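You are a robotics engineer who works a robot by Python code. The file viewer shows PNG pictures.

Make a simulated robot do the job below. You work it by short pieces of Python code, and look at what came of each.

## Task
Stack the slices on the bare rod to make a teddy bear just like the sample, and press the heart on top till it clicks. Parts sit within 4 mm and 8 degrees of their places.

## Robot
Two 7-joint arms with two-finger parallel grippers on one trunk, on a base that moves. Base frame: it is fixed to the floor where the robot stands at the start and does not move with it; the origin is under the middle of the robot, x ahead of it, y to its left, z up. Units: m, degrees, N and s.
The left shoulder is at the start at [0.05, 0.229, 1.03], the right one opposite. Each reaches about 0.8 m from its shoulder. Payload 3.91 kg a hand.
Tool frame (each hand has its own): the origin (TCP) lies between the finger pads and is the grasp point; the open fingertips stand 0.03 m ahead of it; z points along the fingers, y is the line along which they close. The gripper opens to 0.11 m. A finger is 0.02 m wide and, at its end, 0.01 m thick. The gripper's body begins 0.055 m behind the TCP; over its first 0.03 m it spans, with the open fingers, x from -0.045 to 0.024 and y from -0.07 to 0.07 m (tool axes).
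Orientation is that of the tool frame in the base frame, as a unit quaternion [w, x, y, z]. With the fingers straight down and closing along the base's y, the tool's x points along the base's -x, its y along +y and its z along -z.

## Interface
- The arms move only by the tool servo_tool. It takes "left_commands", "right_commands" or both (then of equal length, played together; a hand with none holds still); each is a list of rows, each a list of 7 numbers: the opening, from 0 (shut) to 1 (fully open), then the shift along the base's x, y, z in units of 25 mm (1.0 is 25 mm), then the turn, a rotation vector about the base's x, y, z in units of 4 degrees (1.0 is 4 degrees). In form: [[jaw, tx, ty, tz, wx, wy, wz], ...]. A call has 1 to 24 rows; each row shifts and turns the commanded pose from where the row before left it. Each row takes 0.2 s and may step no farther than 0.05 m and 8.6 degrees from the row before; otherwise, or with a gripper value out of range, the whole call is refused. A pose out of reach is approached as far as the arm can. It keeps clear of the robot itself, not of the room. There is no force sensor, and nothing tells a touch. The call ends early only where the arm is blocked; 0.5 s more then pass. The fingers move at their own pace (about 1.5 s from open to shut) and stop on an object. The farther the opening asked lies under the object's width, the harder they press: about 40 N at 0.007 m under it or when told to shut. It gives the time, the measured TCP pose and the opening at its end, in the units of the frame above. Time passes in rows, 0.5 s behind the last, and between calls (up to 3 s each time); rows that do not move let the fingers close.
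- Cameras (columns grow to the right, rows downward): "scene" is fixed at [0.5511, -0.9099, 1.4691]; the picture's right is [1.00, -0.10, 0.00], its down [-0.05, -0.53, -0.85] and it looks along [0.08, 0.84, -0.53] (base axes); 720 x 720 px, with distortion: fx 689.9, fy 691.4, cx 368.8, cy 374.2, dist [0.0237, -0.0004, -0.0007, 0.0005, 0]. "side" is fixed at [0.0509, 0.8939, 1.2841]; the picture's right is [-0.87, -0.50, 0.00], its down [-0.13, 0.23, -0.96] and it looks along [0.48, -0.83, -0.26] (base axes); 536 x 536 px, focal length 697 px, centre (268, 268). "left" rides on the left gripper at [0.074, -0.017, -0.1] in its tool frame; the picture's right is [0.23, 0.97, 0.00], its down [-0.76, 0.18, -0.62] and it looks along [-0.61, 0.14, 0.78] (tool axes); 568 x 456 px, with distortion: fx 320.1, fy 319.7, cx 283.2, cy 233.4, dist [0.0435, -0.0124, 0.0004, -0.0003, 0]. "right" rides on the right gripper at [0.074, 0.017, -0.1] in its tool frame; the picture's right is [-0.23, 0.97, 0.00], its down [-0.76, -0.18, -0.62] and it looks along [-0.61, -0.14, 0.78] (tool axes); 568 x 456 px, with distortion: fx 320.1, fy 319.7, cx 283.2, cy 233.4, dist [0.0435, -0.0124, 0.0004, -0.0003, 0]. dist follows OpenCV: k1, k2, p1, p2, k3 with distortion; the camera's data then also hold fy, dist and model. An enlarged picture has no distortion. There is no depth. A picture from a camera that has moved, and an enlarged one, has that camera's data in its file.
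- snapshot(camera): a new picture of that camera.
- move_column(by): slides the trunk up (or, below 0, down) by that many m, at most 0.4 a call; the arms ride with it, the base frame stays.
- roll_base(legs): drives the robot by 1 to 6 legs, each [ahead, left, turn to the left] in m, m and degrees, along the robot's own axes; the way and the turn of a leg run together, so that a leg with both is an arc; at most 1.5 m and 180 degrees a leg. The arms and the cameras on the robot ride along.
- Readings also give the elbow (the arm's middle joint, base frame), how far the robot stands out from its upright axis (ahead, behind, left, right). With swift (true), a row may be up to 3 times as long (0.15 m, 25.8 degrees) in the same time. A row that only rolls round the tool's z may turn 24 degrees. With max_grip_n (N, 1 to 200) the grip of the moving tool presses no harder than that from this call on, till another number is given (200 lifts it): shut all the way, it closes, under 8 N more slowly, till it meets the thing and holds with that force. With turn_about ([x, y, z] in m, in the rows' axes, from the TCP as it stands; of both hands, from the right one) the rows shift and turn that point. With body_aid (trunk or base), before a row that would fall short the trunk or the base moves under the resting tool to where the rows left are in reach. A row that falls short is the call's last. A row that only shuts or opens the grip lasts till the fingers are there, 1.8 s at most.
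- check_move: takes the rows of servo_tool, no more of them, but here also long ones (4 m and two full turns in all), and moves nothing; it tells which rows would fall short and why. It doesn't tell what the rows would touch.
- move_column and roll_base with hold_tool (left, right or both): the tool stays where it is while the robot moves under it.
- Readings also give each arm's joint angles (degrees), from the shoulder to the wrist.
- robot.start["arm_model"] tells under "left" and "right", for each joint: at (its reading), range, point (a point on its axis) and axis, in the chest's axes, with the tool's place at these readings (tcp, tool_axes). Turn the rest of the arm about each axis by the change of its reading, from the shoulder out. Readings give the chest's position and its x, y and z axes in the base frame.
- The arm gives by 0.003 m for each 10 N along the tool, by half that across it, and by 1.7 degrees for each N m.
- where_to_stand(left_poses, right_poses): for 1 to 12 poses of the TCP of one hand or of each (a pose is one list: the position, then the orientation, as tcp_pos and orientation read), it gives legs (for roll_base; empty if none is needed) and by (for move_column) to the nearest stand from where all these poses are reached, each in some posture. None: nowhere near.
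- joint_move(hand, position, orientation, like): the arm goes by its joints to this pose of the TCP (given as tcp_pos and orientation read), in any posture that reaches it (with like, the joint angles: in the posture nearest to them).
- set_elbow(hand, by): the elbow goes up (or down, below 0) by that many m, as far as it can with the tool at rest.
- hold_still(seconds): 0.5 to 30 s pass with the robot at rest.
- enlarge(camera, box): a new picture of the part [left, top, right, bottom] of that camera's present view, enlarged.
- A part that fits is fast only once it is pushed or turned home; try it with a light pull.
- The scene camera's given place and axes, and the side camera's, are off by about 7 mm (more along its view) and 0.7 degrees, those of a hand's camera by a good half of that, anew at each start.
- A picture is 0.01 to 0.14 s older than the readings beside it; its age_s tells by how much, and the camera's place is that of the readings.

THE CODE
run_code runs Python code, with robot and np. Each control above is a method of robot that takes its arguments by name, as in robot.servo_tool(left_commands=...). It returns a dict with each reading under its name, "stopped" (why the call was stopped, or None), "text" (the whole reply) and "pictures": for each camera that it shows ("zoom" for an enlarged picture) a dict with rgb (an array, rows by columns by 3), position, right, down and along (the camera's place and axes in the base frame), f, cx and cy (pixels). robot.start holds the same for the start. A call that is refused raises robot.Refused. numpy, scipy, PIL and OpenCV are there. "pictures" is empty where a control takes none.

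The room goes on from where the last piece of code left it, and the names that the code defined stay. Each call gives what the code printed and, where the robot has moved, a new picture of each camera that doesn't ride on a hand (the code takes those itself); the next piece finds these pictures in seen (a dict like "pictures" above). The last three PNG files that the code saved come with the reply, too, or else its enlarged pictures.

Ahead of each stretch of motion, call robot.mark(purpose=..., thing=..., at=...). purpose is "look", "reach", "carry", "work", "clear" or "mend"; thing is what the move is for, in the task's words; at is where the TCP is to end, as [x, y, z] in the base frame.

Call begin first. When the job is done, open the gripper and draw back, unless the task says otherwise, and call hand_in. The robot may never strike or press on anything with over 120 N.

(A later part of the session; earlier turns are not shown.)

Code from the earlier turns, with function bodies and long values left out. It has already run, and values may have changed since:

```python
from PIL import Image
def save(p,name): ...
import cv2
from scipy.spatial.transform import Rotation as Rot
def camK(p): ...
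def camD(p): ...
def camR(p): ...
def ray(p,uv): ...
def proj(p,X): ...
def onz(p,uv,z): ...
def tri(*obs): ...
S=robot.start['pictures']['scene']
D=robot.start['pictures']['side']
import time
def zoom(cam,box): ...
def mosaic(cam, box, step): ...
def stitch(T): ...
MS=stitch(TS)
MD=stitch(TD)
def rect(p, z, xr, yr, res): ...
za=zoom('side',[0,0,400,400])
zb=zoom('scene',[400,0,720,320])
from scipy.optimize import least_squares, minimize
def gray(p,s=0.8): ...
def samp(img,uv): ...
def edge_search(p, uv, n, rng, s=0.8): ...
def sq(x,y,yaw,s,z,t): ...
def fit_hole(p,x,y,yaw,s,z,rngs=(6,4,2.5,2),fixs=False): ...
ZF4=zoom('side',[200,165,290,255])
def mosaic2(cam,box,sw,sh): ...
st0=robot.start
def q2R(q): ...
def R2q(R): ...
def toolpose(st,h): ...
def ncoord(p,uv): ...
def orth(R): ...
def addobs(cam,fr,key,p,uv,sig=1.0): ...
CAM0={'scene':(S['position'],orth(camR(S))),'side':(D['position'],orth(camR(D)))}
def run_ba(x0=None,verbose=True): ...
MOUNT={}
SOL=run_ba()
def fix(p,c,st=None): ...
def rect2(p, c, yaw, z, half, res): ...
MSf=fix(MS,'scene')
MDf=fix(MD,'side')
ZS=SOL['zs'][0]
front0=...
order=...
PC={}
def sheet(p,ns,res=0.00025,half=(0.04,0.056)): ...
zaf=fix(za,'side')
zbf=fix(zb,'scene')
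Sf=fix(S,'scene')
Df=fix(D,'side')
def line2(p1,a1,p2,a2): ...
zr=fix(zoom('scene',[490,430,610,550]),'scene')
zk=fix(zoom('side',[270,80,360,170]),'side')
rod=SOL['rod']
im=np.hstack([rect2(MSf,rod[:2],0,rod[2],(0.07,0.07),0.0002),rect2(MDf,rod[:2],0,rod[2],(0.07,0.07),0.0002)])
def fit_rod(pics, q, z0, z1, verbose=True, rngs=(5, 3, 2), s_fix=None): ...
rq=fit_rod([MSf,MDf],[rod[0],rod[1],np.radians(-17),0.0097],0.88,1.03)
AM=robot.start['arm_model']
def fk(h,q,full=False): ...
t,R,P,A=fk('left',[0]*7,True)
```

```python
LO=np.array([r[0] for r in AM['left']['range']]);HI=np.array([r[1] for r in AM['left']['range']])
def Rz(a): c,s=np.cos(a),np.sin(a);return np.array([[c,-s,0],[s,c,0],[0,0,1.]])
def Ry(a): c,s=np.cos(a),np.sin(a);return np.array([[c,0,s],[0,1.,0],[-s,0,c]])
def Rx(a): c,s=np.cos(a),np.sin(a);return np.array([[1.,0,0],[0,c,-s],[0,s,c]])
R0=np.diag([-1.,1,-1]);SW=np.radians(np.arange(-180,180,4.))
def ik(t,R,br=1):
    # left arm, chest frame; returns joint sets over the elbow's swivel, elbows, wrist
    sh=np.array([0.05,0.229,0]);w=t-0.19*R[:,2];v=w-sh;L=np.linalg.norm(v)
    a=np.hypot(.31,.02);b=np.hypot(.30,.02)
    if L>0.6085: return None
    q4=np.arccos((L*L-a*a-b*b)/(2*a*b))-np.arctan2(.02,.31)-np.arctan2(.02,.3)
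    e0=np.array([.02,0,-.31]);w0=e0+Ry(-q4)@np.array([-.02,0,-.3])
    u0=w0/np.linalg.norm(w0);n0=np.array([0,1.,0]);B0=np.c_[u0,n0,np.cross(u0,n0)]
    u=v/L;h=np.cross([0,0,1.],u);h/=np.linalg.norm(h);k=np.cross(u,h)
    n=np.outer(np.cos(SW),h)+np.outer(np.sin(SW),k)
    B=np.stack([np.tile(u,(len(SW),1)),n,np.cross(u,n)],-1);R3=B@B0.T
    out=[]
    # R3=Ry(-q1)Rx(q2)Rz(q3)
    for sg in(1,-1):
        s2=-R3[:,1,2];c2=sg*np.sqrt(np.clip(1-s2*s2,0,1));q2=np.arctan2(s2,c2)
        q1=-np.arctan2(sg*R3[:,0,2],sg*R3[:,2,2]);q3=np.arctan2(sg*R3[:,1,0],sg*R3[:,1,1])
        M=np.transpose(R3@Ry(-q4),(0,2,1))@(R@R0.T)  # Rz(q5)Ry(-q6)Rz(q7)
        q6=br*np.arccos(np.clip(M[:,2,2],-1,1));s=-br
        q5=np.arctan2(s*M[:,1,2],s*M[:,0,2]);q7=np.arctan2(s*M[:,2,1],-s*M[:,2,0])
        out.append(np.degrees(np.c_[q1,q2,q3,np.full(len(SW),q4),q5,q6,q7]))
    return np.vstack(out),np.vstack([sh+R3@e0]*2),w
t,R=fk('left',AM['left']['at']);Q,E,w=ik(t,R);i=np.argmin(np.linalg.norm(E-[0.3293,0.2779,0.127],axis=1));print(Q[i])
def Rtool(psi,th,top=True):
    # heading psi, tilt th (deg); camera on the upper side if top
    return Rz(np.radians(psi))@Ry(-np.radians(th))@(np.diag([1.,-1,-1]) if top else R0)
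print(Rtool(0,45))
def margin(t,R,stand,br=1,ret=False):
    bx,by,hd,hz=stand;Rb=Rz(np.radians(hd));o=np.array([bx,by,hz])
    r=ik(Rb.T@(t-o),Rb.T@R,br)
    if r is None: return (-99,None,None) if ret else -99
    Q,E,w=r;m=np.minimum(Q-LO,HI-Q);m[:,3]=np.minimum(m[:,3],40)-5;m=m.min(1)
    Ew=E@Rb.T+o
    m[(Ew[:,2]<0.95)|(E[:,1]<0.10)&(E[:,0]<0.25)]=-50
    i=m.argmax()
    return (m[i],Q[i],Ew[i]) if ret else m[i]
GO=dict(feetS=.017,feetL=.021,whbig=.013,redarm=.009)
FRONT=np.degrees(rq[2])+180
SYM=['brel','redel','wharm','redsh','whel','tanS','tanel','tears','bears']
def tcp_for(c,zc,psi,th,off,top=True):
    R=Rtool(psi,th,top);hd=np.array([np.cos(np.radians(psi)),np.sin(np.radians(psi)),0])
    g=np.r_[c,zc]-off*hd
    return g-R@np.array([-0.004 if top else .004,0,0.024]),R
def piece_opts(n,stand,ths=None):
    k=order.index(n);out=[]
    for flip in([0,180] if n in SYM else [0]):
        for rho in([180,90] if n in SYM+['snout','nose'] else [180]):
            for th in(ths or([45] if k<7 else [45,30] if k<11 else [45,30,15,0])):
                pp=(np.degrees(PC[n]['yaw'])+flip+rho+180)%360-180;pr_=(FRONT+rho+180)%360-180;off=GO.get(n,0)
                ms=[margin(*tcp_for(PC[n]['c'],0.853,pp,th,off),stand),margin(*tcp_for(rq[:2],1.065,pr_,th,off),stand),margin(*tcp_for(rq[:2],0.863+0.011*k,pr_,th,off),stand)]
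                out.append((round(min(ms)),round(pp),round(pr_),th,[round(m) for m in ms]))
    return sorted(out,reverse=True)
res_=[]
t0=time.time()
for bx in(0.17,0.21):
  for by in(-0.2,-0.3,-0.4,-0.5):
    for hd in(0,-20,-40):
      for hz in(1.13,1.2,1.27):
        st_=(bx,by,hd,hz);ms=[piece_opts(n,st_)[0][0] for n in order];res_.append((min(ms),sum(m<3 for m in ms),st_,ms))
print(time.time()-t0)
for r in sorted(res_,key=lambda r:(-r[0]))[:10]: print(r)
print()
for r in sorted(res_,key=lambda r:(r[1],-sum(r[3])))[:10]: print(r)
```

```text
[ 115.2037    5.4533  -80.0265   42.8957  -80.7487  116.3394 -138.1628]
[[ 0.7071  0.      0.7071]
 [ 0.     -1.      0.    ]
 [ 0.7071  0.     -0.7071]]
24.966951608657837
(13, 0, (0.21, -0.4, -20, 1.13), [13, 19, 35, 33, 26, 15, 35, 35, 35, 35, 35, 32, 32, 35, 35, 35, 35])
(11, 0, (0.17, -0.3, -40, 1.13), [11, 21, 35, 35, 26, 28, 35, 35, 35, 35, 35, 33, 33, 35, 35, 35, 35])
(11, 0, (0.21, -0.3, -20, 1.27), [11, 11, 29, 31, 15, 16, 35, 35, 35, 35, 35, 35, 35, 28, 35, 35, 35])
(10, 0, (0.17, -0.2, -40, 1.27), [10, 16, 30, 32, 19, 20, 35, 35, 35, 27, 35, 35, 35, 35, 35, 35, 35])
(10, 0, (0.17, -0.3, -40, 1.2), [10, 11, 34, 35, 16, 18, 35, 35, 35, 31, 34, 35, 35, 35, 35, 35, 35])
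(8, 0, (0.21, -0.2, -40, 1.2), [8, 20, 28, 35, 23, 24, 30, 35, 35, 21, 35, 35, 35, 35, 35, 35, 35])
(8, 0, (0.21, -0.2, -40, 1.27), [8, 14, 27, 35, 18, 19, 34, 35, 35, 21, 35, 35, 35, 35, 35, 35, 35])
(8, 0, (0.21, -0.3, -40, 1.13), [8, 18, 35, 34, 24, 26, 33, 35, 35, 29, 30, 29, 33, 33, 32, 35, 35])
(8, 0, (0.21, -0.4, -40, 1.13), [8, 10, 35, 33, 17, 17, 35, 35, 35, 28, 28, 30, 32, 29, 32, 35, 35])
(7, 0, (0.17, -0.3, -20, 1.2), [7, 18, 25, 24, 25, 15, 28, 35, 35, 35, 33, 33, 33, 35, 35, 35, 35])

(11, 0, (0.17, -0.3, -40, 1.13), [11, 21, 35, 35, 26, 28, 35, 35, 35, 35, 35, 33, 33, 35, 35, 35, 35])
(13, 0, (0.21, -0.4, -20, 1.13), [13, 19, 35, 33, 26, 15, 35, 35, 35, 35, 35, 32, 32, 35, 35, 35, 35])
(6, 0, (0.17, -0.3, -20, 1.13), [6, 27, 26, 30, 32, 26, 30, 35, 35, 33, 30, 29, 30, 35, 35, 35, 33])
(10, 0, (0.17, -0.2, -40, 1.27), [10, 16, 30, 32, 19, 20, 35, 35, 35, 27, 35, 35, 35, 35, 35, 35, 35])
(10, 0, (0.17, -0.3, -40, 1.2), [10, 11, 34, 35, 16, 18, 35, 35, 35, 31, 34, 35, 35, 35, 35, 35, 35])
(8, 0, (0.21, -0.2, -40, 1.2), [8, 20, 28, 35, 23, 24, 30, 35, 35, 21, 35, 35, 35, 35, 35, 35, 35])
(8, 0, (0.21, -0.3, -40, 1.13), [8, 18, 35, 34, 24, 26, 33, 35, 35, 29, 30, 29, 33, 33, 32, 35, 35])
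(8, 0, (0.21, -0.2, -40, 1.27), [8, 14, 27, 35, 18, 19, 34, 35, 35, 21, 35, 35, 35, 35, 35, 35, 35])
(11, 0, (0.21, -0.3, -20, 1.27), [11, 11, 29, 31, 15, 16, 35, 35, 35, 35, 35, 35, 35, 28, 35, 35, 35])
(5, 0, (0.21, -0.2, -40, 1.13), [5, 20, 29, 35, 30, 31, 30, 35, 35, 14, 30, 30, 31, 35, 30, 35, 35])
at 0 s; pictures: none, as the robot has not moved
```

```python
def ik(t,R,br=1):
    sh=np.array([0.05,0.229,0]);w=t-0.19*R[:,2];v=w-sh;L=np.linalg.norm(v)
    a=np.hypot(.31,.02);b=np.hypot(.30,.02)
    if L>0.6085: return None
    q4=np.arccos((L*L-a*a-b*b)/(2*a*b))+np.arctan2(.02,.31)+np.arctan2(.02,.3)
    e0=np.array([.02,0,-.31]);w0=e0+Ry(-q4)@np.array([-.02,0,-.3])
    u0=w0/np.linalg.norm(w0);n0=np.array([0,1.,0]);B0=np.c_[u0,n0,np.cross(u0,n0)]
    u=v/L;h=np.cross([0,0,1.],u);h/=np.linalg.norm(h);k=np.cross(u,h)
    n=np.outer(np.cos(SW),h)+np.outer(np.sin(SW),k)
    B=np.stack([np.tile(u,(len(SW),1)),n,np.cross(u,n)],-1);R3=B@B0.T
    out=[]
    for sg in(1,-1):
        s2=-R3[:,1,2];c2=sg*np.sqrt(np.clip(1-s2*s2,0,1));q2=np.arctan2(s2,c2)
        q1=-np.arctan2(sg*R3[:,0,2],sg*R3[:,2,2]);q3=np.arctan2(sg*R3[:,1,0],sg*R3[:,1,1])
        M=np.transpose(R3@Ry(-q4),(0,2,1))@(R@R0.T)
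        q6=br*np.arccos(np.clip(M[:,2,2],-1,1));s=-br
        q5=np.arctan2(s*M[:,1,2],s*M[:,0,2]);q7=np.arctan2(s*M[:,2,1],-s*M[:,2,0])
        out.append(np.degrees(np.c_[q1,q2,q3,np.full(len(SW),q4),q5,q6,q7]))
    return np.vstack(out),np.vstack([sh+R3@e0]*2),w
t,R=fk('left',AM['left']['at']);Q,E,w=ik(t,R);i=np.argmin(np.linalg.norm(E-[0.3293,0.2779,0.127],axis=1));print(Q[i])
def margin(t,R,stand,br=1,ret=False):
    bx,by,hd,hz=stand;Rb=Rz(np.radians(hd));o=np.array([bx,by,hz])
    r=ik(Rb.T@(t-o),Rb.T@R,br)
    if r is None: return (-99,None,None) if ret else -99
    Q,E,w=r;m=np.minimum(Q-LO,HI-Q);m[:,3]=np.minimum(m[:,3],55)-20;m=m.min(1)
    Ew=E@Rb.T+o
    m[(Ew[:,2]<0.95)|(E[:,1]<0.10)&(E[:,0]<0.25)]=-50
    i=m.argmax()
    return (m[i],Q[i],Ew[i]) if ret else m[i]
res_=[]
for bx in(0.14,0.17):
  for by in(-0.2,-0.25,-0.3,-0.35,-0.4,-0.45):
    for hd in(0,-15,-25,-35):
      for hz in(1.10,1.16,1.22,1.27):
        st_=(bx,by,hd,hz);ms=[piece_opts(n,st_)[0][0] for n in order];res_.append((min(ms),sum(m<3 for m in ms),st_,ms))
for r in sorted(res_,key=lambda r:(-r[0]))[:14]: print(r)
```

```text
[ 113.8998   12.7038  -79.8203   57.9066  -77.146   114.8705 -129.839 ]
(9, 0, (0.17, -0.25, -35, 1.27), [9, 10, 28, 32, 13, 14, 35, 35, 28, 13, 24, 34, 35, 28, 35, 35, 35])
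(6, 0, (0.14, -0.25, -35, 1.27), [10, 6, 15, 18, 14, 8, 25, 35, 35, 15, 31, 34, 35, 24, 34, 35, 35])
(6, 0, (0.17, -0.2, -35, 1.27), [7, 12, 21, 24, 18, 19, 30, 33, 35, 6, 25, 32, 35, 35, 35, 35, 35])
(5, 0, (0.14, -0.3, -35, 1.22), [5, 11, 32, 34, 13, 5, 35, 35, 28, 16, 26, 31, 35, 18, 31, 35, 35])
(4, 0, (0.17, -0.3, -35, 1.27), [4, 4, 33, 34, 8, 9, 33, 35, 21, 19, 21, 34, 35, 21, 33, 35, 35])
(4, 0, (0.17, -0.35, -15, 1.1), [4, 20, 25, 23, 21, 7, 23, 35, 35, 11, 22, 21, 23, 25, 23, 30, 34])
(3, 0, (0.14, -0.3, -25, 1.1), [3, 23, 28, 22, 24, 20, 22, 35, 35, 6, 23, 20, 22, 28, 20, 30, 31])
(3, 0, (0.17, -0.3, -35, 1.22), [3, 6, 33, 35, 7, 8, 35, 35, 22, 12, 19, 30, 35, 21, 34, 35, 35])
(2, 1, (0.14, -0.3, -25, 1.16), [2, 21, 25, 23, 24, 11, 26, 35, 35, 9, 27, 26, 27, 26, 26, 33, 35])
(2, 1, (0.14, -0.3, -35, 1.16), [2, 12, 35, 35, 14, 15, 35, 35, 28, 10, 20, 26, 35, 27, 26, 35, 33])
(2, 1, (0.17, -0.25, -35, 1.22), [2, 13, 27, 33, 15, 16, 35, 35, 29, 5, 18, 31, 35, 29, 34, 35, 35])
(1, 1, (0.14, -0.25, -35, 1.22), [1, 16, 26, 28, 19, 21, 32, 35, 35, 8, 25, 31, 35, 29, 35, 35, 35])
(1, 1, (0.17, -0.3, -15, 1.1), [1, 22, 32, 16, 28, 23, 16, 35, 35, 3, 24, 16, 16, 32, 19, 29, 29])
(1, 1, (0.17, -0.3, -15, 1.16), [1, 13, 27, 17, 28, 15, 21, 35, 35, 6, 28, 22, 22, 31, 24, 34, 34])
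at 0 s; pictures: none, as the robot has not moved
```

```python
TH=dict(feetS=[39],feetL=[38],whbig=[41],redarm=[43])
def allm(st_): return [piece_opts(n,st_,TH.get(n))[0] for n in order]
res_=[]
for bx in(0.13,0.16,0.19):
  for by in(-0.22,-0.26,-0.3,-0.34,-0.38):
    for hd in(0,-10,-20,-30):
      for hz in(1.12,1.17,1.22,1.27):
        st_=(bx,by,hd,hz);ms=[piece_opts(n,st_,TH.get(n,[45] if n=='brel' else [30,45] if n!='nose' else [0,15,30]))[0][0] for n in ['feetS','feetL','brel','whbig','redarm','pink','nose','eyes','tanS']];res_.append((min(ms),st_,ms))
for r in sorted(res_,key=lambda r:(-r[0]))[:16]: print(r)
st_=(0.16,-0.3,-20,1.17)
for n in order:
    o=piece_opts(n,st_,TH.get(n));b=o[0]
    m,q,e=margin(*tcp_for(PC[n]['c'],0.853,b[1],b[3],GO.get(n,0)),st_,ret=True)
    print(n,o[:3],q.round() if q is not None else None,e)
```

```text
(10, (0.16, -0.26, -30, 1.27), [10, 15, 17, 20, 15, 14, 35, 24, 30])
(9, (0.19, -0.26, -30, 1.27), [9, 17, 24, 17, 17, 12, 35, 28, 23])
(9, (0.19, -0.3, -20, 1.27), [11, 17, 18, 19, 9, 17, 35, 22, 30])
(8, (0.19, -0.3, -30, 1.27), [8, 11, 28, 11, 11, 16, 35, 22, 22])
(7, (0.19, -0.26, -20, 1.27), [9, 7, 17, 23, 20, 11, 32, 26, 30])
(6, (0.13, -0.3, -30, 1.17), [6, 24, 26, 24, 10, 11, 31, 23, 26])
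(6, (0.19, -0.22, -30, 1.27), [7, 22, 20, 22, 21, 6, 35, 35, 24])
(6, (0.19, -0.34, -20, 1.22), [6, 15, 25, 15, 10, 15, 35, 20, 25])
(5, (0.13, -0.26, -30, 1.22), [5, 9, 20, 27, 11, 10, 27, 29, 31])
(5, (0.16, -0.3, -30, 1.22), [5, 17, 30, 17, 16, 13, 35, 25, 24])
(4, (0.16, -0.3, -20, 1.17), [4, 21, 24, 28, 17, 7, 26, 27, 27])
(4, (0.19, -0.3, -10, 1.17), [4, 14, 26, 32, 18, 5, 19, 32, 28])
(4, (0.19, -0.34, -10, 1.12), [4, 27, 24, 26, 14, 9, 21, 26, 25])
(4, (0.19, -0.34, -10, 1.17), [8, 21, 24, 26, 4, 12, 27, 26, 29])
(3, (0.13, -0.26, -30, 1.17), [3, 20, 25, 30, 22, 5, 24, 29, 26])
(3, (0.16, -0.22, -30, 1.27), [7, 3, 18, 23, 23, 8, 30, 29, 30])
feetS [(4, 90, -18, 39, [4, 29, 29])] [  71.   63.  -97.  117. -118.  111.  167.] [0.5159 0.0991 1.116 ]
feetL [(21, 72, -18, 38, [21, 29, 32])] [ 55.  -2.  13.  43. 131.  92.  81.] [ 0.5331 -0.1962  1.0081]
brel [(24, -112, -18, 45, [35, 28, 24]), (21, 158, -108, 45, [22, 28, 21]), (2, -22, -108, 45, [2, 28, 21])] [ -22.   92.  -13.   75.  -36.   80. -127.] [0.4099 0.1826 1.1669]
redel [(22, -99, -108, 45, [35, 28, 22]), (19, 171, -18, 45, [19, 28, 25]), (14, 81, -108, 45, [14, 28, 22])] [  2.  71. -11.  82. -62.  78. -93.] [0.4077 0.1649 1.0682]
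whbig [(28, -113, -18, 41, [35, 28, 30])] [ 39.  56. -45.  87. -76.  77. -78.] [0.4911 0.0873 1.0346]
redarm [(17, -71, -18, 43, [17, 27, 29])] [  85.   30.  129.   39.  101.   87. -125.] [ 0.5862 -0.0333  1.1349]
wharm [(26, -69, -108, 45, [35, 28, 26]), (19, 111, -108, 45, [19, 28, 26]), (4, 21, -18, 45, [4, 28, 30])] [-15.  58.  26.  75. -78.  80. -79.] [0.3568 0.1582 1.0159]
redsh [(35, -11, -18, 30, [35, 35, 35]), (28, -11, -18, 45, [33, 28, 29]), (26, 79, -108, 45, [30, 28, 26])] [   1.   51.   22.   85. -128.   75.   -9.] [0.3881 0.121  0.9796]
whel [(35, 12, -18, 30, [35, 35, 35]), (28, 12, -18, 45, [29, 28, 29]), (-99, 102, -108, 45, [-99, 28, 27])] [  23.   63.  -16.   71. -128.   63.   24.] [0.4493 0.1308 1.0457]
pink [(7, -9, -18, 30, [7, 35, 35]), (6, -9, -18, 45, [6, 28, 28])] [ 154.   50.  123.  116.  106.   26. -162.] [0.4564 0.0993 1.3335]
tanS [(27, -168, -18, 30, [27, 35, 35]), (24, -168, -18, 45, [24, 28, 28]), (8, -78, -108, 45, [8, 28, 28])] [  77.   69.  -97.   97.  -71.   87. -123.] [0.4984 0.1219 1.1388]
snout [(26, 45, -108, 30, [27, 26, 29]), (25, 45, -108, 45, [25, 28, 29]), (22, 45, -108, 15, [34, 22, 27])] [  72.   56.  -89.   97. -131.   87.  111.] [0.5388 0.0675 1.1102]
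nose [(28, 42, -108, 45, [33, 28, 29]), (26, 42, -108, 30, [35, 26, 29]), (22, 42, -108, 15, [33, 22, 27])] [  84.   25. -112.   67. -129.   82.  117.] [ 0.5933 -0.0901  1.1315]
eyes [(27, 10, -18, 45, [35, 28, 27]), (21, 10, -18, 30, [21, 35, 35]), (-99, 10, -18, 15, [-99, 35, 35])] [  40.   64.  -43.   60. -129.   39.   31.] [0.4786 0.1172 1.0646]
tanel [(26, -178, -108, 30, [29, 26, 29]), (24, -88, -18, 45, [24, 28, 27]), (22, -178, -108, 15, [29, 22, 26])] [  92.   52. -118.   79.  -62.   86. -139.] [0.5565 0.0496 1.168 ]
tears [(33, -4, -18, 15, [33, 35, 35]), (28, 176, -18, 15, [28, 35, 35]), (28, -94, -108, 45, [35, 28, 29])] [  64.   48.  -73.   91. -119.   79.   58.] [0.5492 0.0349 1.0796]
bears [(35, 83, -18, 15, [35, 35, 35]), (35, -97, -18, 15, [35, 35, 35]), (31, 83, -18, 30, [31, 35, 35])] [  35.   86.  -52.   88. -108.   78.  108.] [0.4201 0.177  1.1471]
at 0 s; pictures: none, as the robot has not moved
```

```python
def ell(cf,cl,a,b,rot=0,n=72):
    t=np.linspace(0,2*np.pi,n,endpoint=False);P=np.c_[a*np.cos(t),b*np.sin(t)]@Rz(np.radians(rot))[:2,:2].T
    return (P+[cf,cl])*1e-3
# (front, left) in mm
SH=dict(feetS=[ell(0,0,19,25),ell(17,18,12.5,11),ell(17,-18,12.5,11)],feetL=[ell(0,0,25,35),ell(21,25,14,14),ell(21,-25,14,14)],
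 brel=[ell(0,0,27,38)],redel=[ell(0,0,28,41)],whbig=[ell(0,0,27,38),ell(12.5,37,11,11),ell(12.5,-37,11,11)],
 redarm=[ell(0,0,26,35),ell(9,38,12.5,12),ell(9,-38,12.5,12)],wharm=[ell(0,0,24,31),ell(0,35,12.5,12),ell(0,-35,12.5,12)],
 redsh=[ell(0,0,22,27),ell(0,25,13,13),ell(0,-25,13,13)],whel=[ell(0,0,20,27)],pink=[ell(0,0,17,21),ell(17,0,9,9)],tanS=[ell(0,0,19,23)],
 snout=[ell(0,0,22.5,30),ell(19,0,13,13)],nose=[ell(0,0,25,34.5),ell(22,0,8,8)],eyes=[ell(0,0,25,34)],tanel=[ell(0,0,23,30)],
 tears=[ell(0,0,17,21),ell(0,22,9,14),ell(0,-22,9,14)],bears=[ell(0,0,10,10),ell(0,21,9,12),ell(0,-21,9,12)])
COL=dict(feetS=(120,75,45),feetL=(120,75,45),brel=(120,75,45),redel=(170,35,50),whbig=(220,220,225),redarm=(170,35,50),wharm=(220,220,225),redsh=(170,35,50),whel=(220,220,225),pink=(200,100,160),tanS=(185,150,95),snout=(185,150,95),nose=(185,150,95),eyes=(185,150,95),tanel=(185,150,95),tears=(185,150,95),bears=(120,75,45))
def render(p,c,yaw,z0,th,ordr,img=None):
    im=np.zeros_like(p['rgb']) if img is None else img.copy()
    for k,n in enumerate(ordr):
        for lay in(0,1):
            for P in SH[n]:
                W=P@Rz(yaw)[:2,:2].T+c
                a=proj(p,np.c_[W,np.full(len(W),z0+k*th)]);b=proj(p,np.c_[W,np.full(len(W),z0+(k+1)*th)])
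                if lay==0:
                    h=cv2.convexHull(np.vstack([a,b]).astype(np.float32)).astype(np.int32)
                    cv2.fillPoly(im,[h],tuple(int(v*.7) for v in COL[n]));cv2.polylines(im,[h],True,(0,0,0),1)
                else: cv2.fillPoly(im,[b.astype(np.int32)],COL[n])
    return im
zs1=fix(zoom('scene',[600,600,720,720]),'scene')
z1f=fix(zoom('scene',[590,590,720,720]),'scene')
zs2=fix(zoom('side',[240,185,330,275]),'side')
TK=0.011;Z0=0.8568
eyes=onz(z1f,[(541,444),(680,598)],Z0+13.5*TK);print(eyes,np.linalg.norm(eyes[0]-eyes[1]),np.degrees(np.arctan2(*(eyes[0]-eyes[1])[1::-1]))+90)
print(onz(z1f,(551,585),Z0+12.5*TK))
ys=np.radians(np.degrees(np.arctan2(*(eyes[0]-eyes[1])[1::-1]))+90)
cs=eyes.mean(0)[:2]-0.0235*np.array([np.cos(ys),np.sin(ys)]);print(cs)
Image.fromarray(np.hstack([z1f['rgb'],render(z1f,cs,ys,Z0,TK,order)])).save('a.png')
Image.fromarray(cv2.resize(np.hstack([zs2['rgb'],render(zs2,cs,ys,Z0,TK,order)]),None,fx=1.5,fy=1.5)).save('b.png')
```

```text
[[ 0.8321 -0.6055  1.0053]
 [ 0.8395 -0.6288  1.0053]] 0.024506534812806072 197.6066719043274
[ 0.8297 -0.6189  0.9943]
[ 0.8582 -0.61  ]
at 0 s; pictures: a.png, b.png
```

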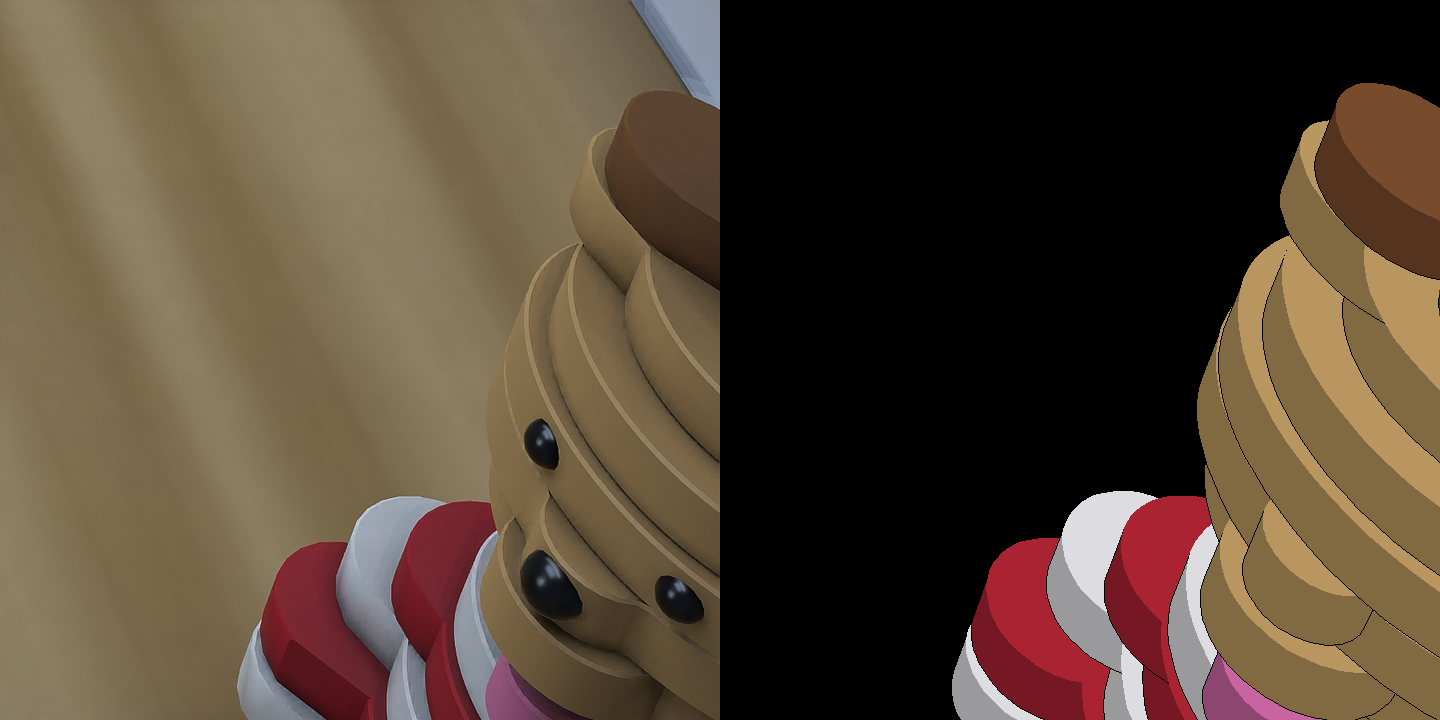

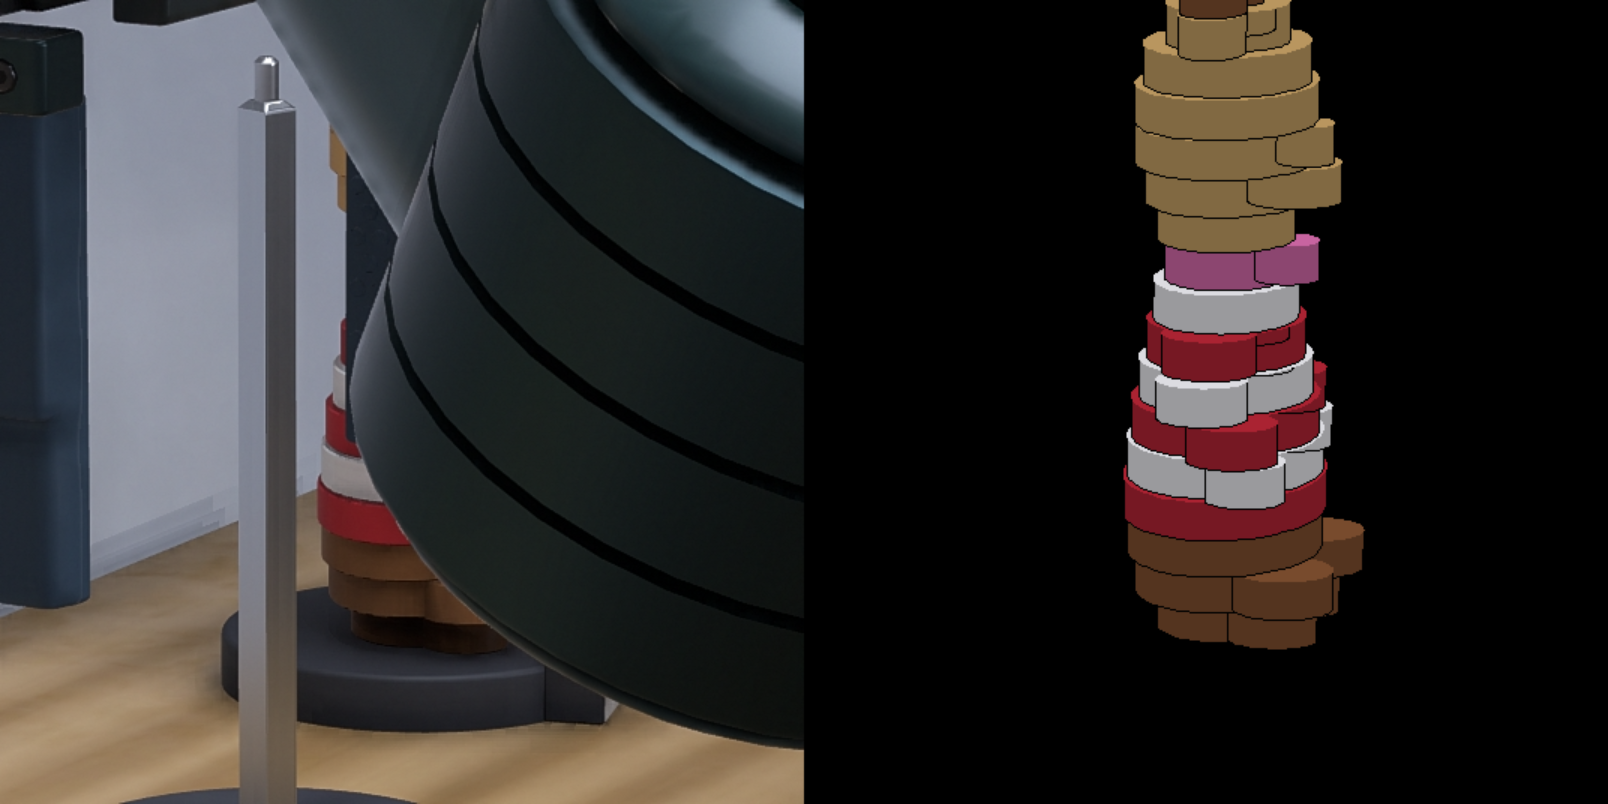

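```python
SAMPLE=np.array([0.857,-0.61])
res_=[]
for bx in(0.10,0.13,0.16):
  for by in(-0.2,-0.24,-0.28,-0.32):
    for hd in(-25,-32,-40,-50):
      for hz in(1.2,1.24,1.27):
        st_=(bx,by,hd,hz);ms=[piece_opts(n,st_,TH.get(n,[45] if n=='brel' else [30]))[0][0] for n in ['feetS','feetL','brel','whbig','redarm','pink','eyes']];res_.append((min(ms),st_,ms))
for r in sorted(res_,key=lambda r:(-r[0]))[:8]: print(r)
st_=(0.16,-0.26,-30,1.26)
for n in order:
    o=piece_opts(n,st_,TH.get(n));b=o[0]
    m,q,e=margin(*tcp_for(PC[n]['c'],0.853,b[1],b[3],GO.get(n,0)),st_,ret=True)
    print(n,[x[:4] for x in o if x[0]>5][:9],q.round() if q is not None else None)
def world_outline(n):
    return np.vstack([P@Rz(PC[n]['yaw'])[:2,:2].T+PC[n]['c'] for P in SH[n]])
def halfw(n,rho): return max(abs(P[:,1 if rho%180==0 else 0]).max() for P in SH[n])
for k,n in enumerate(order[:-1]):
    O=np.vstack([world_outline(m) for m in order[k+1:]]);L=(O-PC[n]['c'])@Rz(PC[n]['yaw'])[:2,:2]
    off=GO.get(n,0)
    a=L[abs(L[:,0]-off)<0.018];b=L[abs(L[:,1])<0.018]
    print(n,'free beside W %.3f'%((abs(a[:,1]).min() if len(a) else 1)-halfw(n,180)),' D %.3f'%((abs(b[:,0]).min() if len(b) else 1)-halfw(n,90)))
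```

```text
(11, (0.16, -0.28, -32, 1.27), [12, 18, 25, 17, 11, 16, 20])
(10, (0.1, -0.2, -50, 1.24), [12, 18, 19, 23, 17, 10, 23])
(10, (0.13, -0.24, -40, 1.27), [10, 16, 18, 20, 11, 14, 19])
(10, (0.16, -0.24, -32, 1.27), [10, 16, 18, 21, 20, 10, 28])
(9, (0.13, -0.2, -50, 1.27), [9, 19, 28, 19, 17, 11, 29])
(9, (0.13, -0.24, -50, 1.27), [9, 13, 31, 13, 12, 18, 23])
(9, (0.16, -0.24, -40, 1.27), [9, 16, 31, 16, 16, 11, 27])
(8, (0.1, -0.24, -40, 1.2), [8, 15, 22, 28, 12, 9, 17])
feetS [(10, 90, -18, 39)] [  1. -13.  23. 111. 127. 105.  82.]
feetL [(18, 72, -18, 38)] [ 53.  -5.  49.  40. 102.  75.  85.]
brel [(20, 158, -108, 45), (15, -112, -18, 45), (8, -22, -108, 45)] [ 74.   4. 120.  76.  54.  75. 120.]
redel [(22, -99, -108, 45), (16, 171, -18, 45), (16, 81, -108, 45)] [-19.  53.  15.  80. -77.  78. -96.]
whbig [(22, -113, -18, 41)] [ 12.  47. -17.  84. -91.  77. -82.]
redarm [(18, -71, -18, 43)] [  69.   34.  128.   41.  119.   86. -131.]
wharm [(28, -69, -108, 45), (21, 111, -108, 45)] [-23.  42.  40.  73. -88.  79. -87.]
redsh [(34, -11, -18, 30), (33, 79, -108, 30), (30, 79, -108, 45), (20, -11, -18, 45)] [ -21.   47.   30.   85. -127.   58.   -5.]
whel [(34, 12, -18, 30), (12, 12, -18, 45)] [  -5.   66.   -5.   72. -128.   48.   36.]
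pink [(13, -9, -18, 45), (11, -9, -18, 30)] [  16.   -4.  104.  111. -150.   97.  -79.]
tanS [(28, -168, -18, 30), (23, -168, -18, 45), (13, -78, -108, 45), (6, -78, -108, 30)] [  24.   69.  -50.   96.  -85.   84. -122.]
snout [(35, 45, -108, 15), (30, 45, -108, 30), (30, 45, -108, 0), (25, 45, -108, 45), (22, 135, -18, 30), (18, 135, -18, 15), (17, 135, -18, 0)] [  40.   61.  -58.   89. -128.   79.  103.]
nose [(35, 42, -108, 30), (33, 42, -108, 15), (32, 42, -108, 45), (21, 132, -18, 0), (20, 42, -108, 0)] [  68.   35.  -94.   61. -129.   75.  110.]
eyes [(25, 10, -18, 30), (24, 10, -18, 45)] [ 73.  26. 119.  47. 113.  42. -52.]
tanel [(35, -178, -108, 30), (30, -178, -108, 15), (24, -88, -18, 45), (23, -178, -108, 45), (20, -88, -18, 30), (18, 2, -108, 0), (17, 92, -18, 0), (17, -88, -18, 15), (17, -88, -18, 0)] [  70.   60. -102.   78.  -71.   79. -136.]
tears [(35, -4, -18, 15), (35, -94, -108, 45), (35, -94, -108, 30), (35, -94, -108, 15), (32, 176, -18, 15), (32, 86, -108, 0), (32, -94, -108, 0), (31, 176, -18, 0), (31, -4, -18, 0)] [  47.   52.  -65.   89. -129.   72.   63.]
bears [(35, 173, -108, 15), (35, 83, -18, 15), (35, -97, -18, 15), (33, -7, -108, 15), (32, 173, -108, 0), (32, -7, -108, 0), (31, 83, -18, 30), (31, 83, -18, 0), (31, -97, -18, 30)] [ 71.  21. 111.  68.  87.  76. 113.]
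feetS free beside W 0.016  D 0.025
feetL free beside W 0.035  D 0.035
brel free beside W 0.061  D 0.035
redel free beside W 0.022  D 0.972
whbig free beside W 0.027  D 0.104
redarm free beside W 0.201  D 0.068
wharm free beside W 0.016  D 0.035
redsh free beside W 0.150  D 0.023
whel free beside W 0.973  D 0.022
pink free beside W 0.195  D 0.042
tanS free beside W 0.977  D 0.027
snout free beside W 0.970  D 0.083
nose free beside W 0.966  D 0.970
eyes free beside W 0.966  D 0.975
tanel free beside W 0.970  D 0.977
tears free beside W 0.964  D 0.983
at 0 s; pictures: none, as the robot has not moved
```

```python
def rows_between(poses,jaw=1.0,maxrot=90):
    rows=[]
    for (t0,R0_),(t1,R1) in zip(poses[:-1],poses[1:]):
        rv=Rot.from_matrix(R1@R0_.T).as_rotvec()
        rows.append([jaw,*((t1-t0)/0.025),*(np.degrees(rv)/4)])
    return [[float(v) for v in r] for r in rows]
def to_here(pose,stand):
    bx,by,hd,hz=stand;Rb=Rz(np.radians(hd));return Rb.T@(pose[0]-[bx,by,hz])+[0,0,1.03],Rb.T@pose[1]
def up(p,dz): return p[0]+[0,0,dz],p[1]
def seq(n,pp,pr_,th,top=True):
    k=order.index(n);off=GO.get(n,0)
    g=tcp_for(PC[n]['c'],0.853,pp,th,off,top);a=tcp_for(rq[:2],1.065,pr_,th,off,top);b=tcp_for(rq[:2],0.863+0.011*k,pr_,th,off,top)
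    return g,a,b
cur=toolpose(st0,'left')
def test(n,pp,pr_,th,stand,top=True):
    g,a,b=seq(n,pp,pr_,th,top)
    m=(g[0]*.5+a[0]*.5+[0,0,.05],Rtool((pp+pr_)/2,th,top))
    a0=to_here(a,stand)
    P=[cur]
    if top: P+=[(cur[0]*.5+a0[0]*.5+[0,0,-.05],Rtool(-95,10))]
    P+=[to_here(p,stand) for p in(a,m,up(g,.04),g,up(g,.04),m,a,b)]
    r=robot.check_move(left_commands=rows_between(P));return r
t0=time.time();r=test('feetS',90,-18,39,(0.16,-0.26,-30,1.26));print(time.time()-t0,r)
```

```text
0.24004220962524414 {'stopped': None, 'text': 'every row is in reach', 'every row is in reach': '', 'pictures': {}}
at 0 s; pictures: scene, side
```

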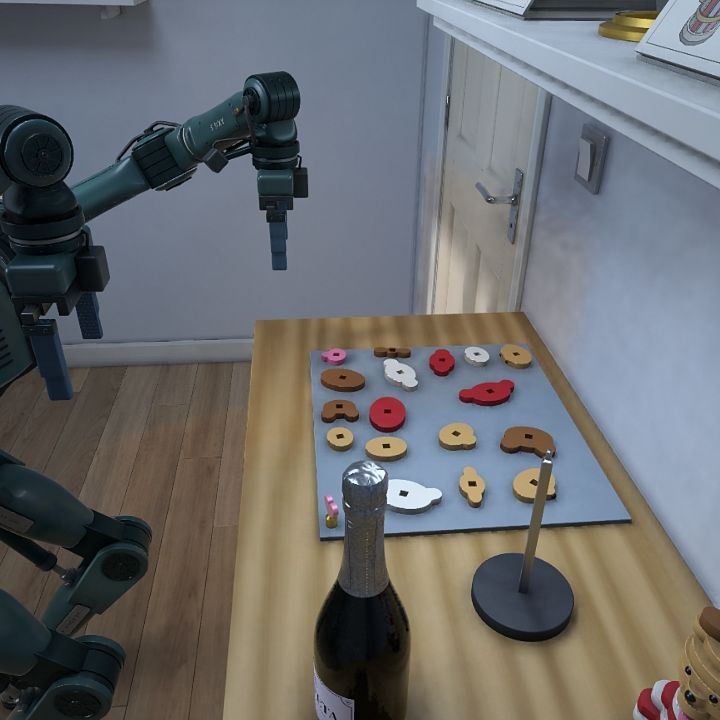

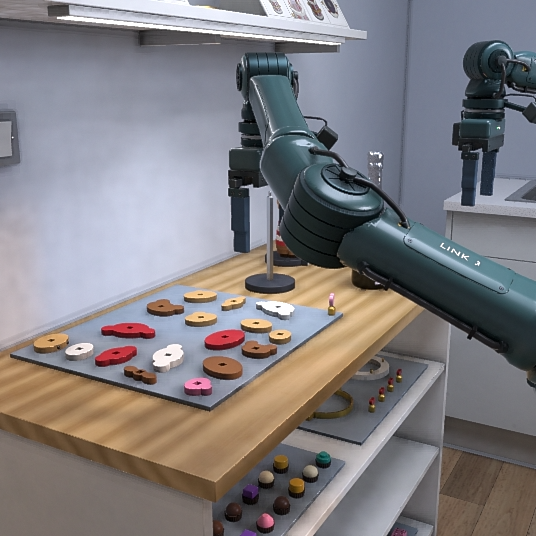

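```python
PLAN=dict(feetS=(90.3,-18.3,39),feetL=(71.7,-18.3,38),brel=(-22.4,-108.3,45),redel=(-9.2,-18.3,45),whbig=(-113.3,-18.3,41),redarm=(-71.5,-18.3,43),wharm=(20.7,-18.3,45),
 redsh=(-11.4,-18.3,32),whel=(11.7,-18.3,32),pink=(-8.6,-18.3,32),tanS=(11.6,-18.3,32),snout=(45,-108.3,32),nose=(42.3,-108.3,32),eyes=(10,-18.3,32),tanel=(-87.7,-18.3,32),tears=(-3.6,-18.3,32),bears=(-97.3,-18.3,32))
stands=[(0.16,-0.26,-30,1.26),(0.16,-0.3,-20,1.17),(0.16,-0.3,-30,1.22),(0.17,-0.32,-15,1.12),(0.14,-0.3,-28,1.17)]
for s in stands:
    bad=[]
    for n in order:
        r=test(n,*PLAN[n],s)
        if r['text']!='every row is in reach': bad.append((n,r['text'][:150].replace('\n',' ')))
    print(s,len(bad))
    for b in bad: print('   ',b)
print('brel W',[test('brel',67.6,-18.3,45,s)['text'][:40] for s in stands])
print('brel W2',[test('brel',-112.4,-18.3,45,s)['text'][:40] for s in stands])
```

```text
(0.16, -0.26, -30, 1.26) 2
    ('redel', 'left hand would fall short: row 4, 5, 6, 7 (row 4: joint 5 at its end (1 is at the shoulder); short by 0.135 m and 3.0 degrees; another posture of the')
    ('wharm', 'left hand would fall short: row 4, 5, 6, 7 (row 4: joint 5 at its end (1 is at the shoulder); short by 0.098 m and 7.0 degrees; another posture of the')
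(0.16, -0.3, -20, 1.17) 2
    ('redel', 'left hand would fall short: row 5 (row 5: joint 3, 5 at its end (1 is at the shoulder); short by 0.005 m and 0.0 degrees; another posture of the arm r')
    ('tanS', 'left hand would fall short: row 4, 6 (row 4: joint 4 at its end (1 is at the shoulder); short by 0.012 m and 1.0 degrees; another posture of the arm r')
(0.16, -0.3, -30, 1.22) 3
    ('redel', 'left hand would fall short: row 5 (row 5: joint 3, 5 at its end (1 is at the shoulder); short by 0.029 m and 0.0 degrees; another posture of the arm r')
    ('wharm', 'left hand would fall short: row 5 (row 5: joint 2, 5 at its end (1 is at the shoulder); short by 0.021 m and 1.0 degrees; another posture of the arm r')
    ('tanS', 'left hand would fall short: row 4, 5, 6, 7 (row 4: joint 4 at its end (1 is at the shoulder); short by 0.064 m and 4.0 degrees; another posture of the')
(0.17, -0.32, -15, 1.12) 1
    ('tanS', 'left hand would fall short: row 4, 5, 6 (row 4: joint 4 at its end (1 is at the shoulder); short by 0.03 m and 2.0 degrees; another posture of the arm')
(0.14, -0.3, -28, 1.17) 1
    ('tanS', 'left hand would fall short: row 4, 6 (row 4: joint 4 at its end (1 is at the shoulder); short by 0.041 m and 3.0 degrees; another posture of the arm r')
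brel W ['every row is in reach', 'every row is in reach', 'every row is in reach', 'every row is in reach', 'every row is in reach']
brel W2 ['every row is in reach', 'every row is in reach', 'every row is in reach', 'every row is in reach', 'every row is in reach']
at 0 s; pictures: scene, side
```

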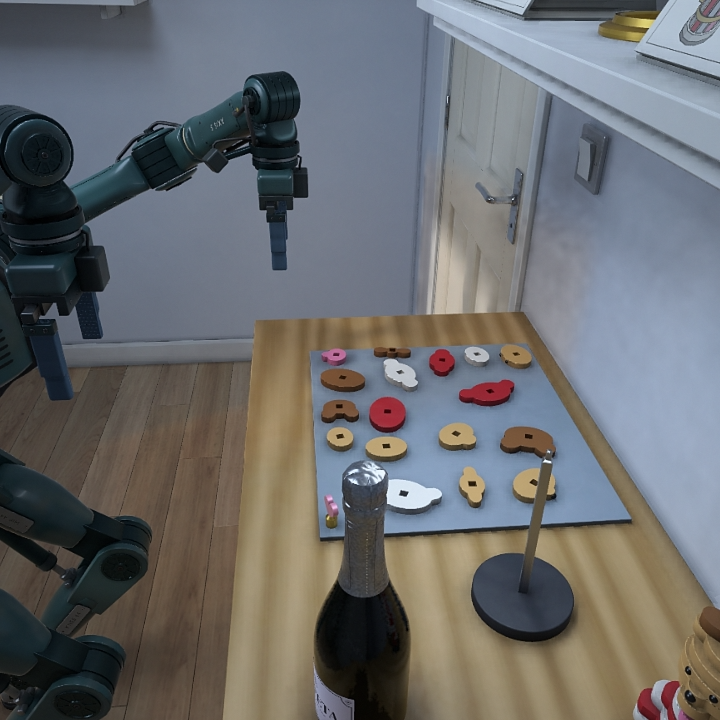

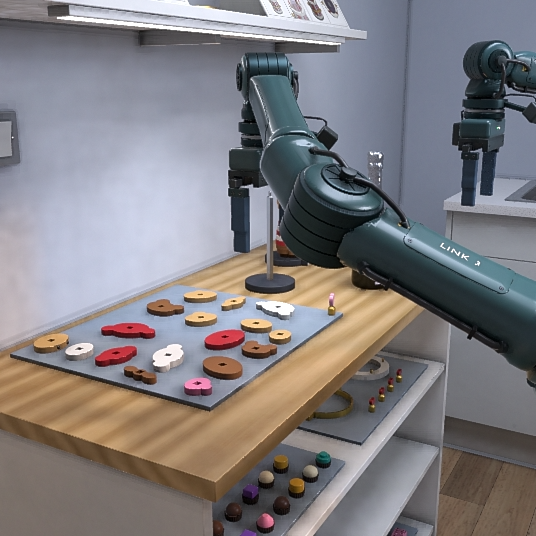

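```python
PLAN['brel']=(67.6,-18.3,45)
ALT=dict(tanS=(-78.4,-108.3,32),redel=(-99.2,-108.3,45),wharm=(-69.3,-108.3,45),brel=(-22.4,-108.3,45))
for s in [(0.13,-0.3,-25,1.15),(0.12,-0.31,-27,1.14),(0.14,-0.33,-22,1.14),(0.11,-0.3,-30,1.15),(0.15,-0.32,-20,1.14),(0.14,-0.28,-22,1.13)]:
    bad=[]
    for n in order:
        r=test(n,*PLAN[n],s)
        if r['text']!='every row is in reach': bad.append((n,r['text'][28:130].replace('\n',' ')))
    alt=[n for n in ALT if test(n,*ALT[n],s)['text']!='every row is in reach']
    P=[cur]+[to_here(cur,(s[0]*u,s[1]*u,s[2]*u,s[3])) for u in np.linspace(0,1,6)]
    print(s,len(bad),'alt bad',alt,'hold:',robot.check_move(left_commands=rows_between(P))['text'][:120])
    for b in bad: print('   ',b)
```

```text
(0.13, -0.3, -25, 1.15) 0 alt bad [] hold: every row is in reach
(0.12, -0.31, -27, 1.14) 0 alt bad [] hold: left hand would fall short: row 5, 6 (row 5: joint 6 at its end (1 is at the shoulder); short by 0.063 m and 3.0 degrees
(0.14, -0.33, -22, 1.14) 1 alt bad [] hold: left hand would fall short: row 5, 6 (row 5: joint 6 at its end (1 is at the shoulder); short by 0.047 m and 1.0 degrees
    ('tanS', 'row 4 (row 4: joint 4 at its end (1 is at the shoulder); short by 0.011 m and 1.0 degrees; another pos')
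(0.11, -0.3, -30, 1.15) 0 alt bad [] hold: every row is in reach
(0.15, -0.32, -20, 1.14) 1 alt bad [] hold: left hand would fall short: row 5, 6 (row 5: joint 6 at its end (1 is at the shoulder); short by 0.034 m and 1.0 degrees
    ('tanS', 'row 4, 6 (row 4: joint 4 at its end (1 is at the shoulder); short by 0.02 m and 1.0 degrees; another p')
(0.14, -0.28, -22, 1.13) 1 alt bad [] hold: left hand would fall short: row 5, 6 (row 5: joint 6 at its end (1 is at the shoulder); short by 0.017 m and 1.0 degrees
    ('tanS', 'row 4 (row 4: joint 4 at its end (1 is at the shoulder); short by 0.006 m and 0.0 degrees; another pos')
at 0 s; pictures: scene, side
```

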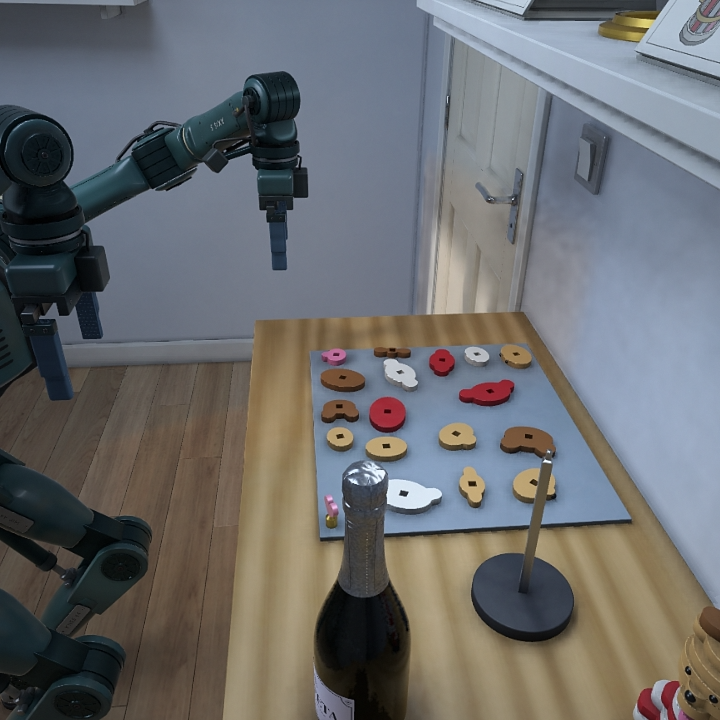

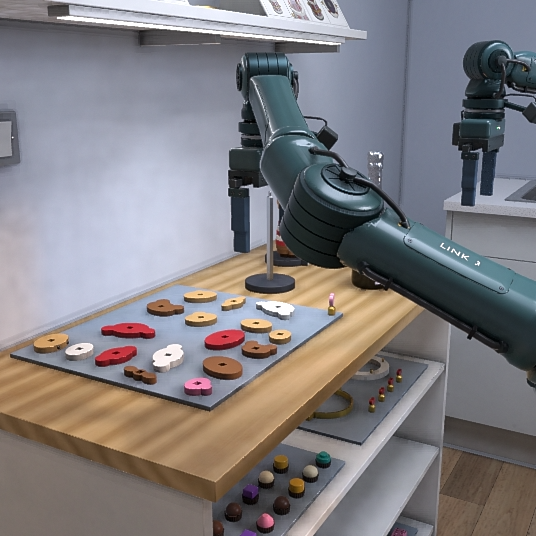

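```python
def show(r):
    print('t',r['clock'],'stopped',r['stopped'],'| L',r['left_tcp_pos'],r['left_orientation'],'w',r['left_gripper_width'],'q',r['left_joint angles'],'elb',r['left_elbow'],'| base',r['robot x, y, heading'],'chest',r['chest position'])
g,a,b=seq('feetS',*PLAN['feetS'])
robot.mark(purpose='reach',thing='first slice (small brown with feet)',at=[float(v) for v in g[0]])
r=robot.move_column(by=0.12,hold_tool='left');show(r)
th=np.radians(-26);V=np.array([[np.sin(th),-(1-np.cos(th))],[1-np.cos(th),np.sin(th)]])/th
al=np.linalg.solve(V,[0.125,-0.30]);print(al)
r=robot.roll_base(legs=[[float(al[0]),float(al[1]),-26.0]],hold_tool='left');show(r);print(r['text'])
ST=r
```

```text
t 2.2 stopped None | L [0.5175, 0.0827, 1.0974] [0.0, 0.0, 1.0, 0.0] w 0.1101 q [102.0, 19.8, -83.0, 75.0, -81.7, 103.5, -123.2] elb [0.3422, 0.3142, 1.2136] | base [-0.0024, -0.0036, 0.1] chest [-0.0005, -0.0003, 1.1498]
[ 0.1909 -0.2665]
t 9.3 stopped None | L [0.5126, 0.0814, 1.0985] [0.002, -0.001, 1.0, 0.002] w 0.1101 q [93.1, 118.9, -63.8, 119.0, -76.7, 115.8, -151.2] elb [0.2697, 0.1926, 1.1533] | base [0.122, -0.3013, -25.7] chest [0.1215, -0.3022, 1.1511]
clock: 9.3
left_tcp_pos: [0.5126, 0.0814, 1.0985]
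left_orientation: [0.002, -0.001, 1.0, 0.002]
left_gripper_width: 0.1101
left_joint angles: [93.1, 118.9, -63.8, 119.0, -76.7, 115.8, -151.2]
left_elbow: [0.2697, 0.1926, 1.1533]
right_tcp_pos: [0.2892, -0.6842, 1.2414]
right_orientation: [0.001, 0.225, 0.974, 0.0]
right_gripper_width: 0.1101
right_joint angles: [-6.8, 130.8, 41.8, 108.6, -40.6, 100.5, -138.2]
right_elbow: [0.0038, -0.7531, 1.3629]
trunk travel left (down, up): [-0.372, 0.131]
robot x, y, heading: [0.122, -0.3013, -25.7]
stands out: [0.365, 0.295, 0.583, 0.53]
chest position: [0.1215, -0.3022, 1.1511]
chest axes: [[0.8995, -0.4369, 0.0], [0.4369, 0.8995, 0.0005], [-0.0002, -0.0005, 1.0]]
at 9 s; pictures: scene, side
```

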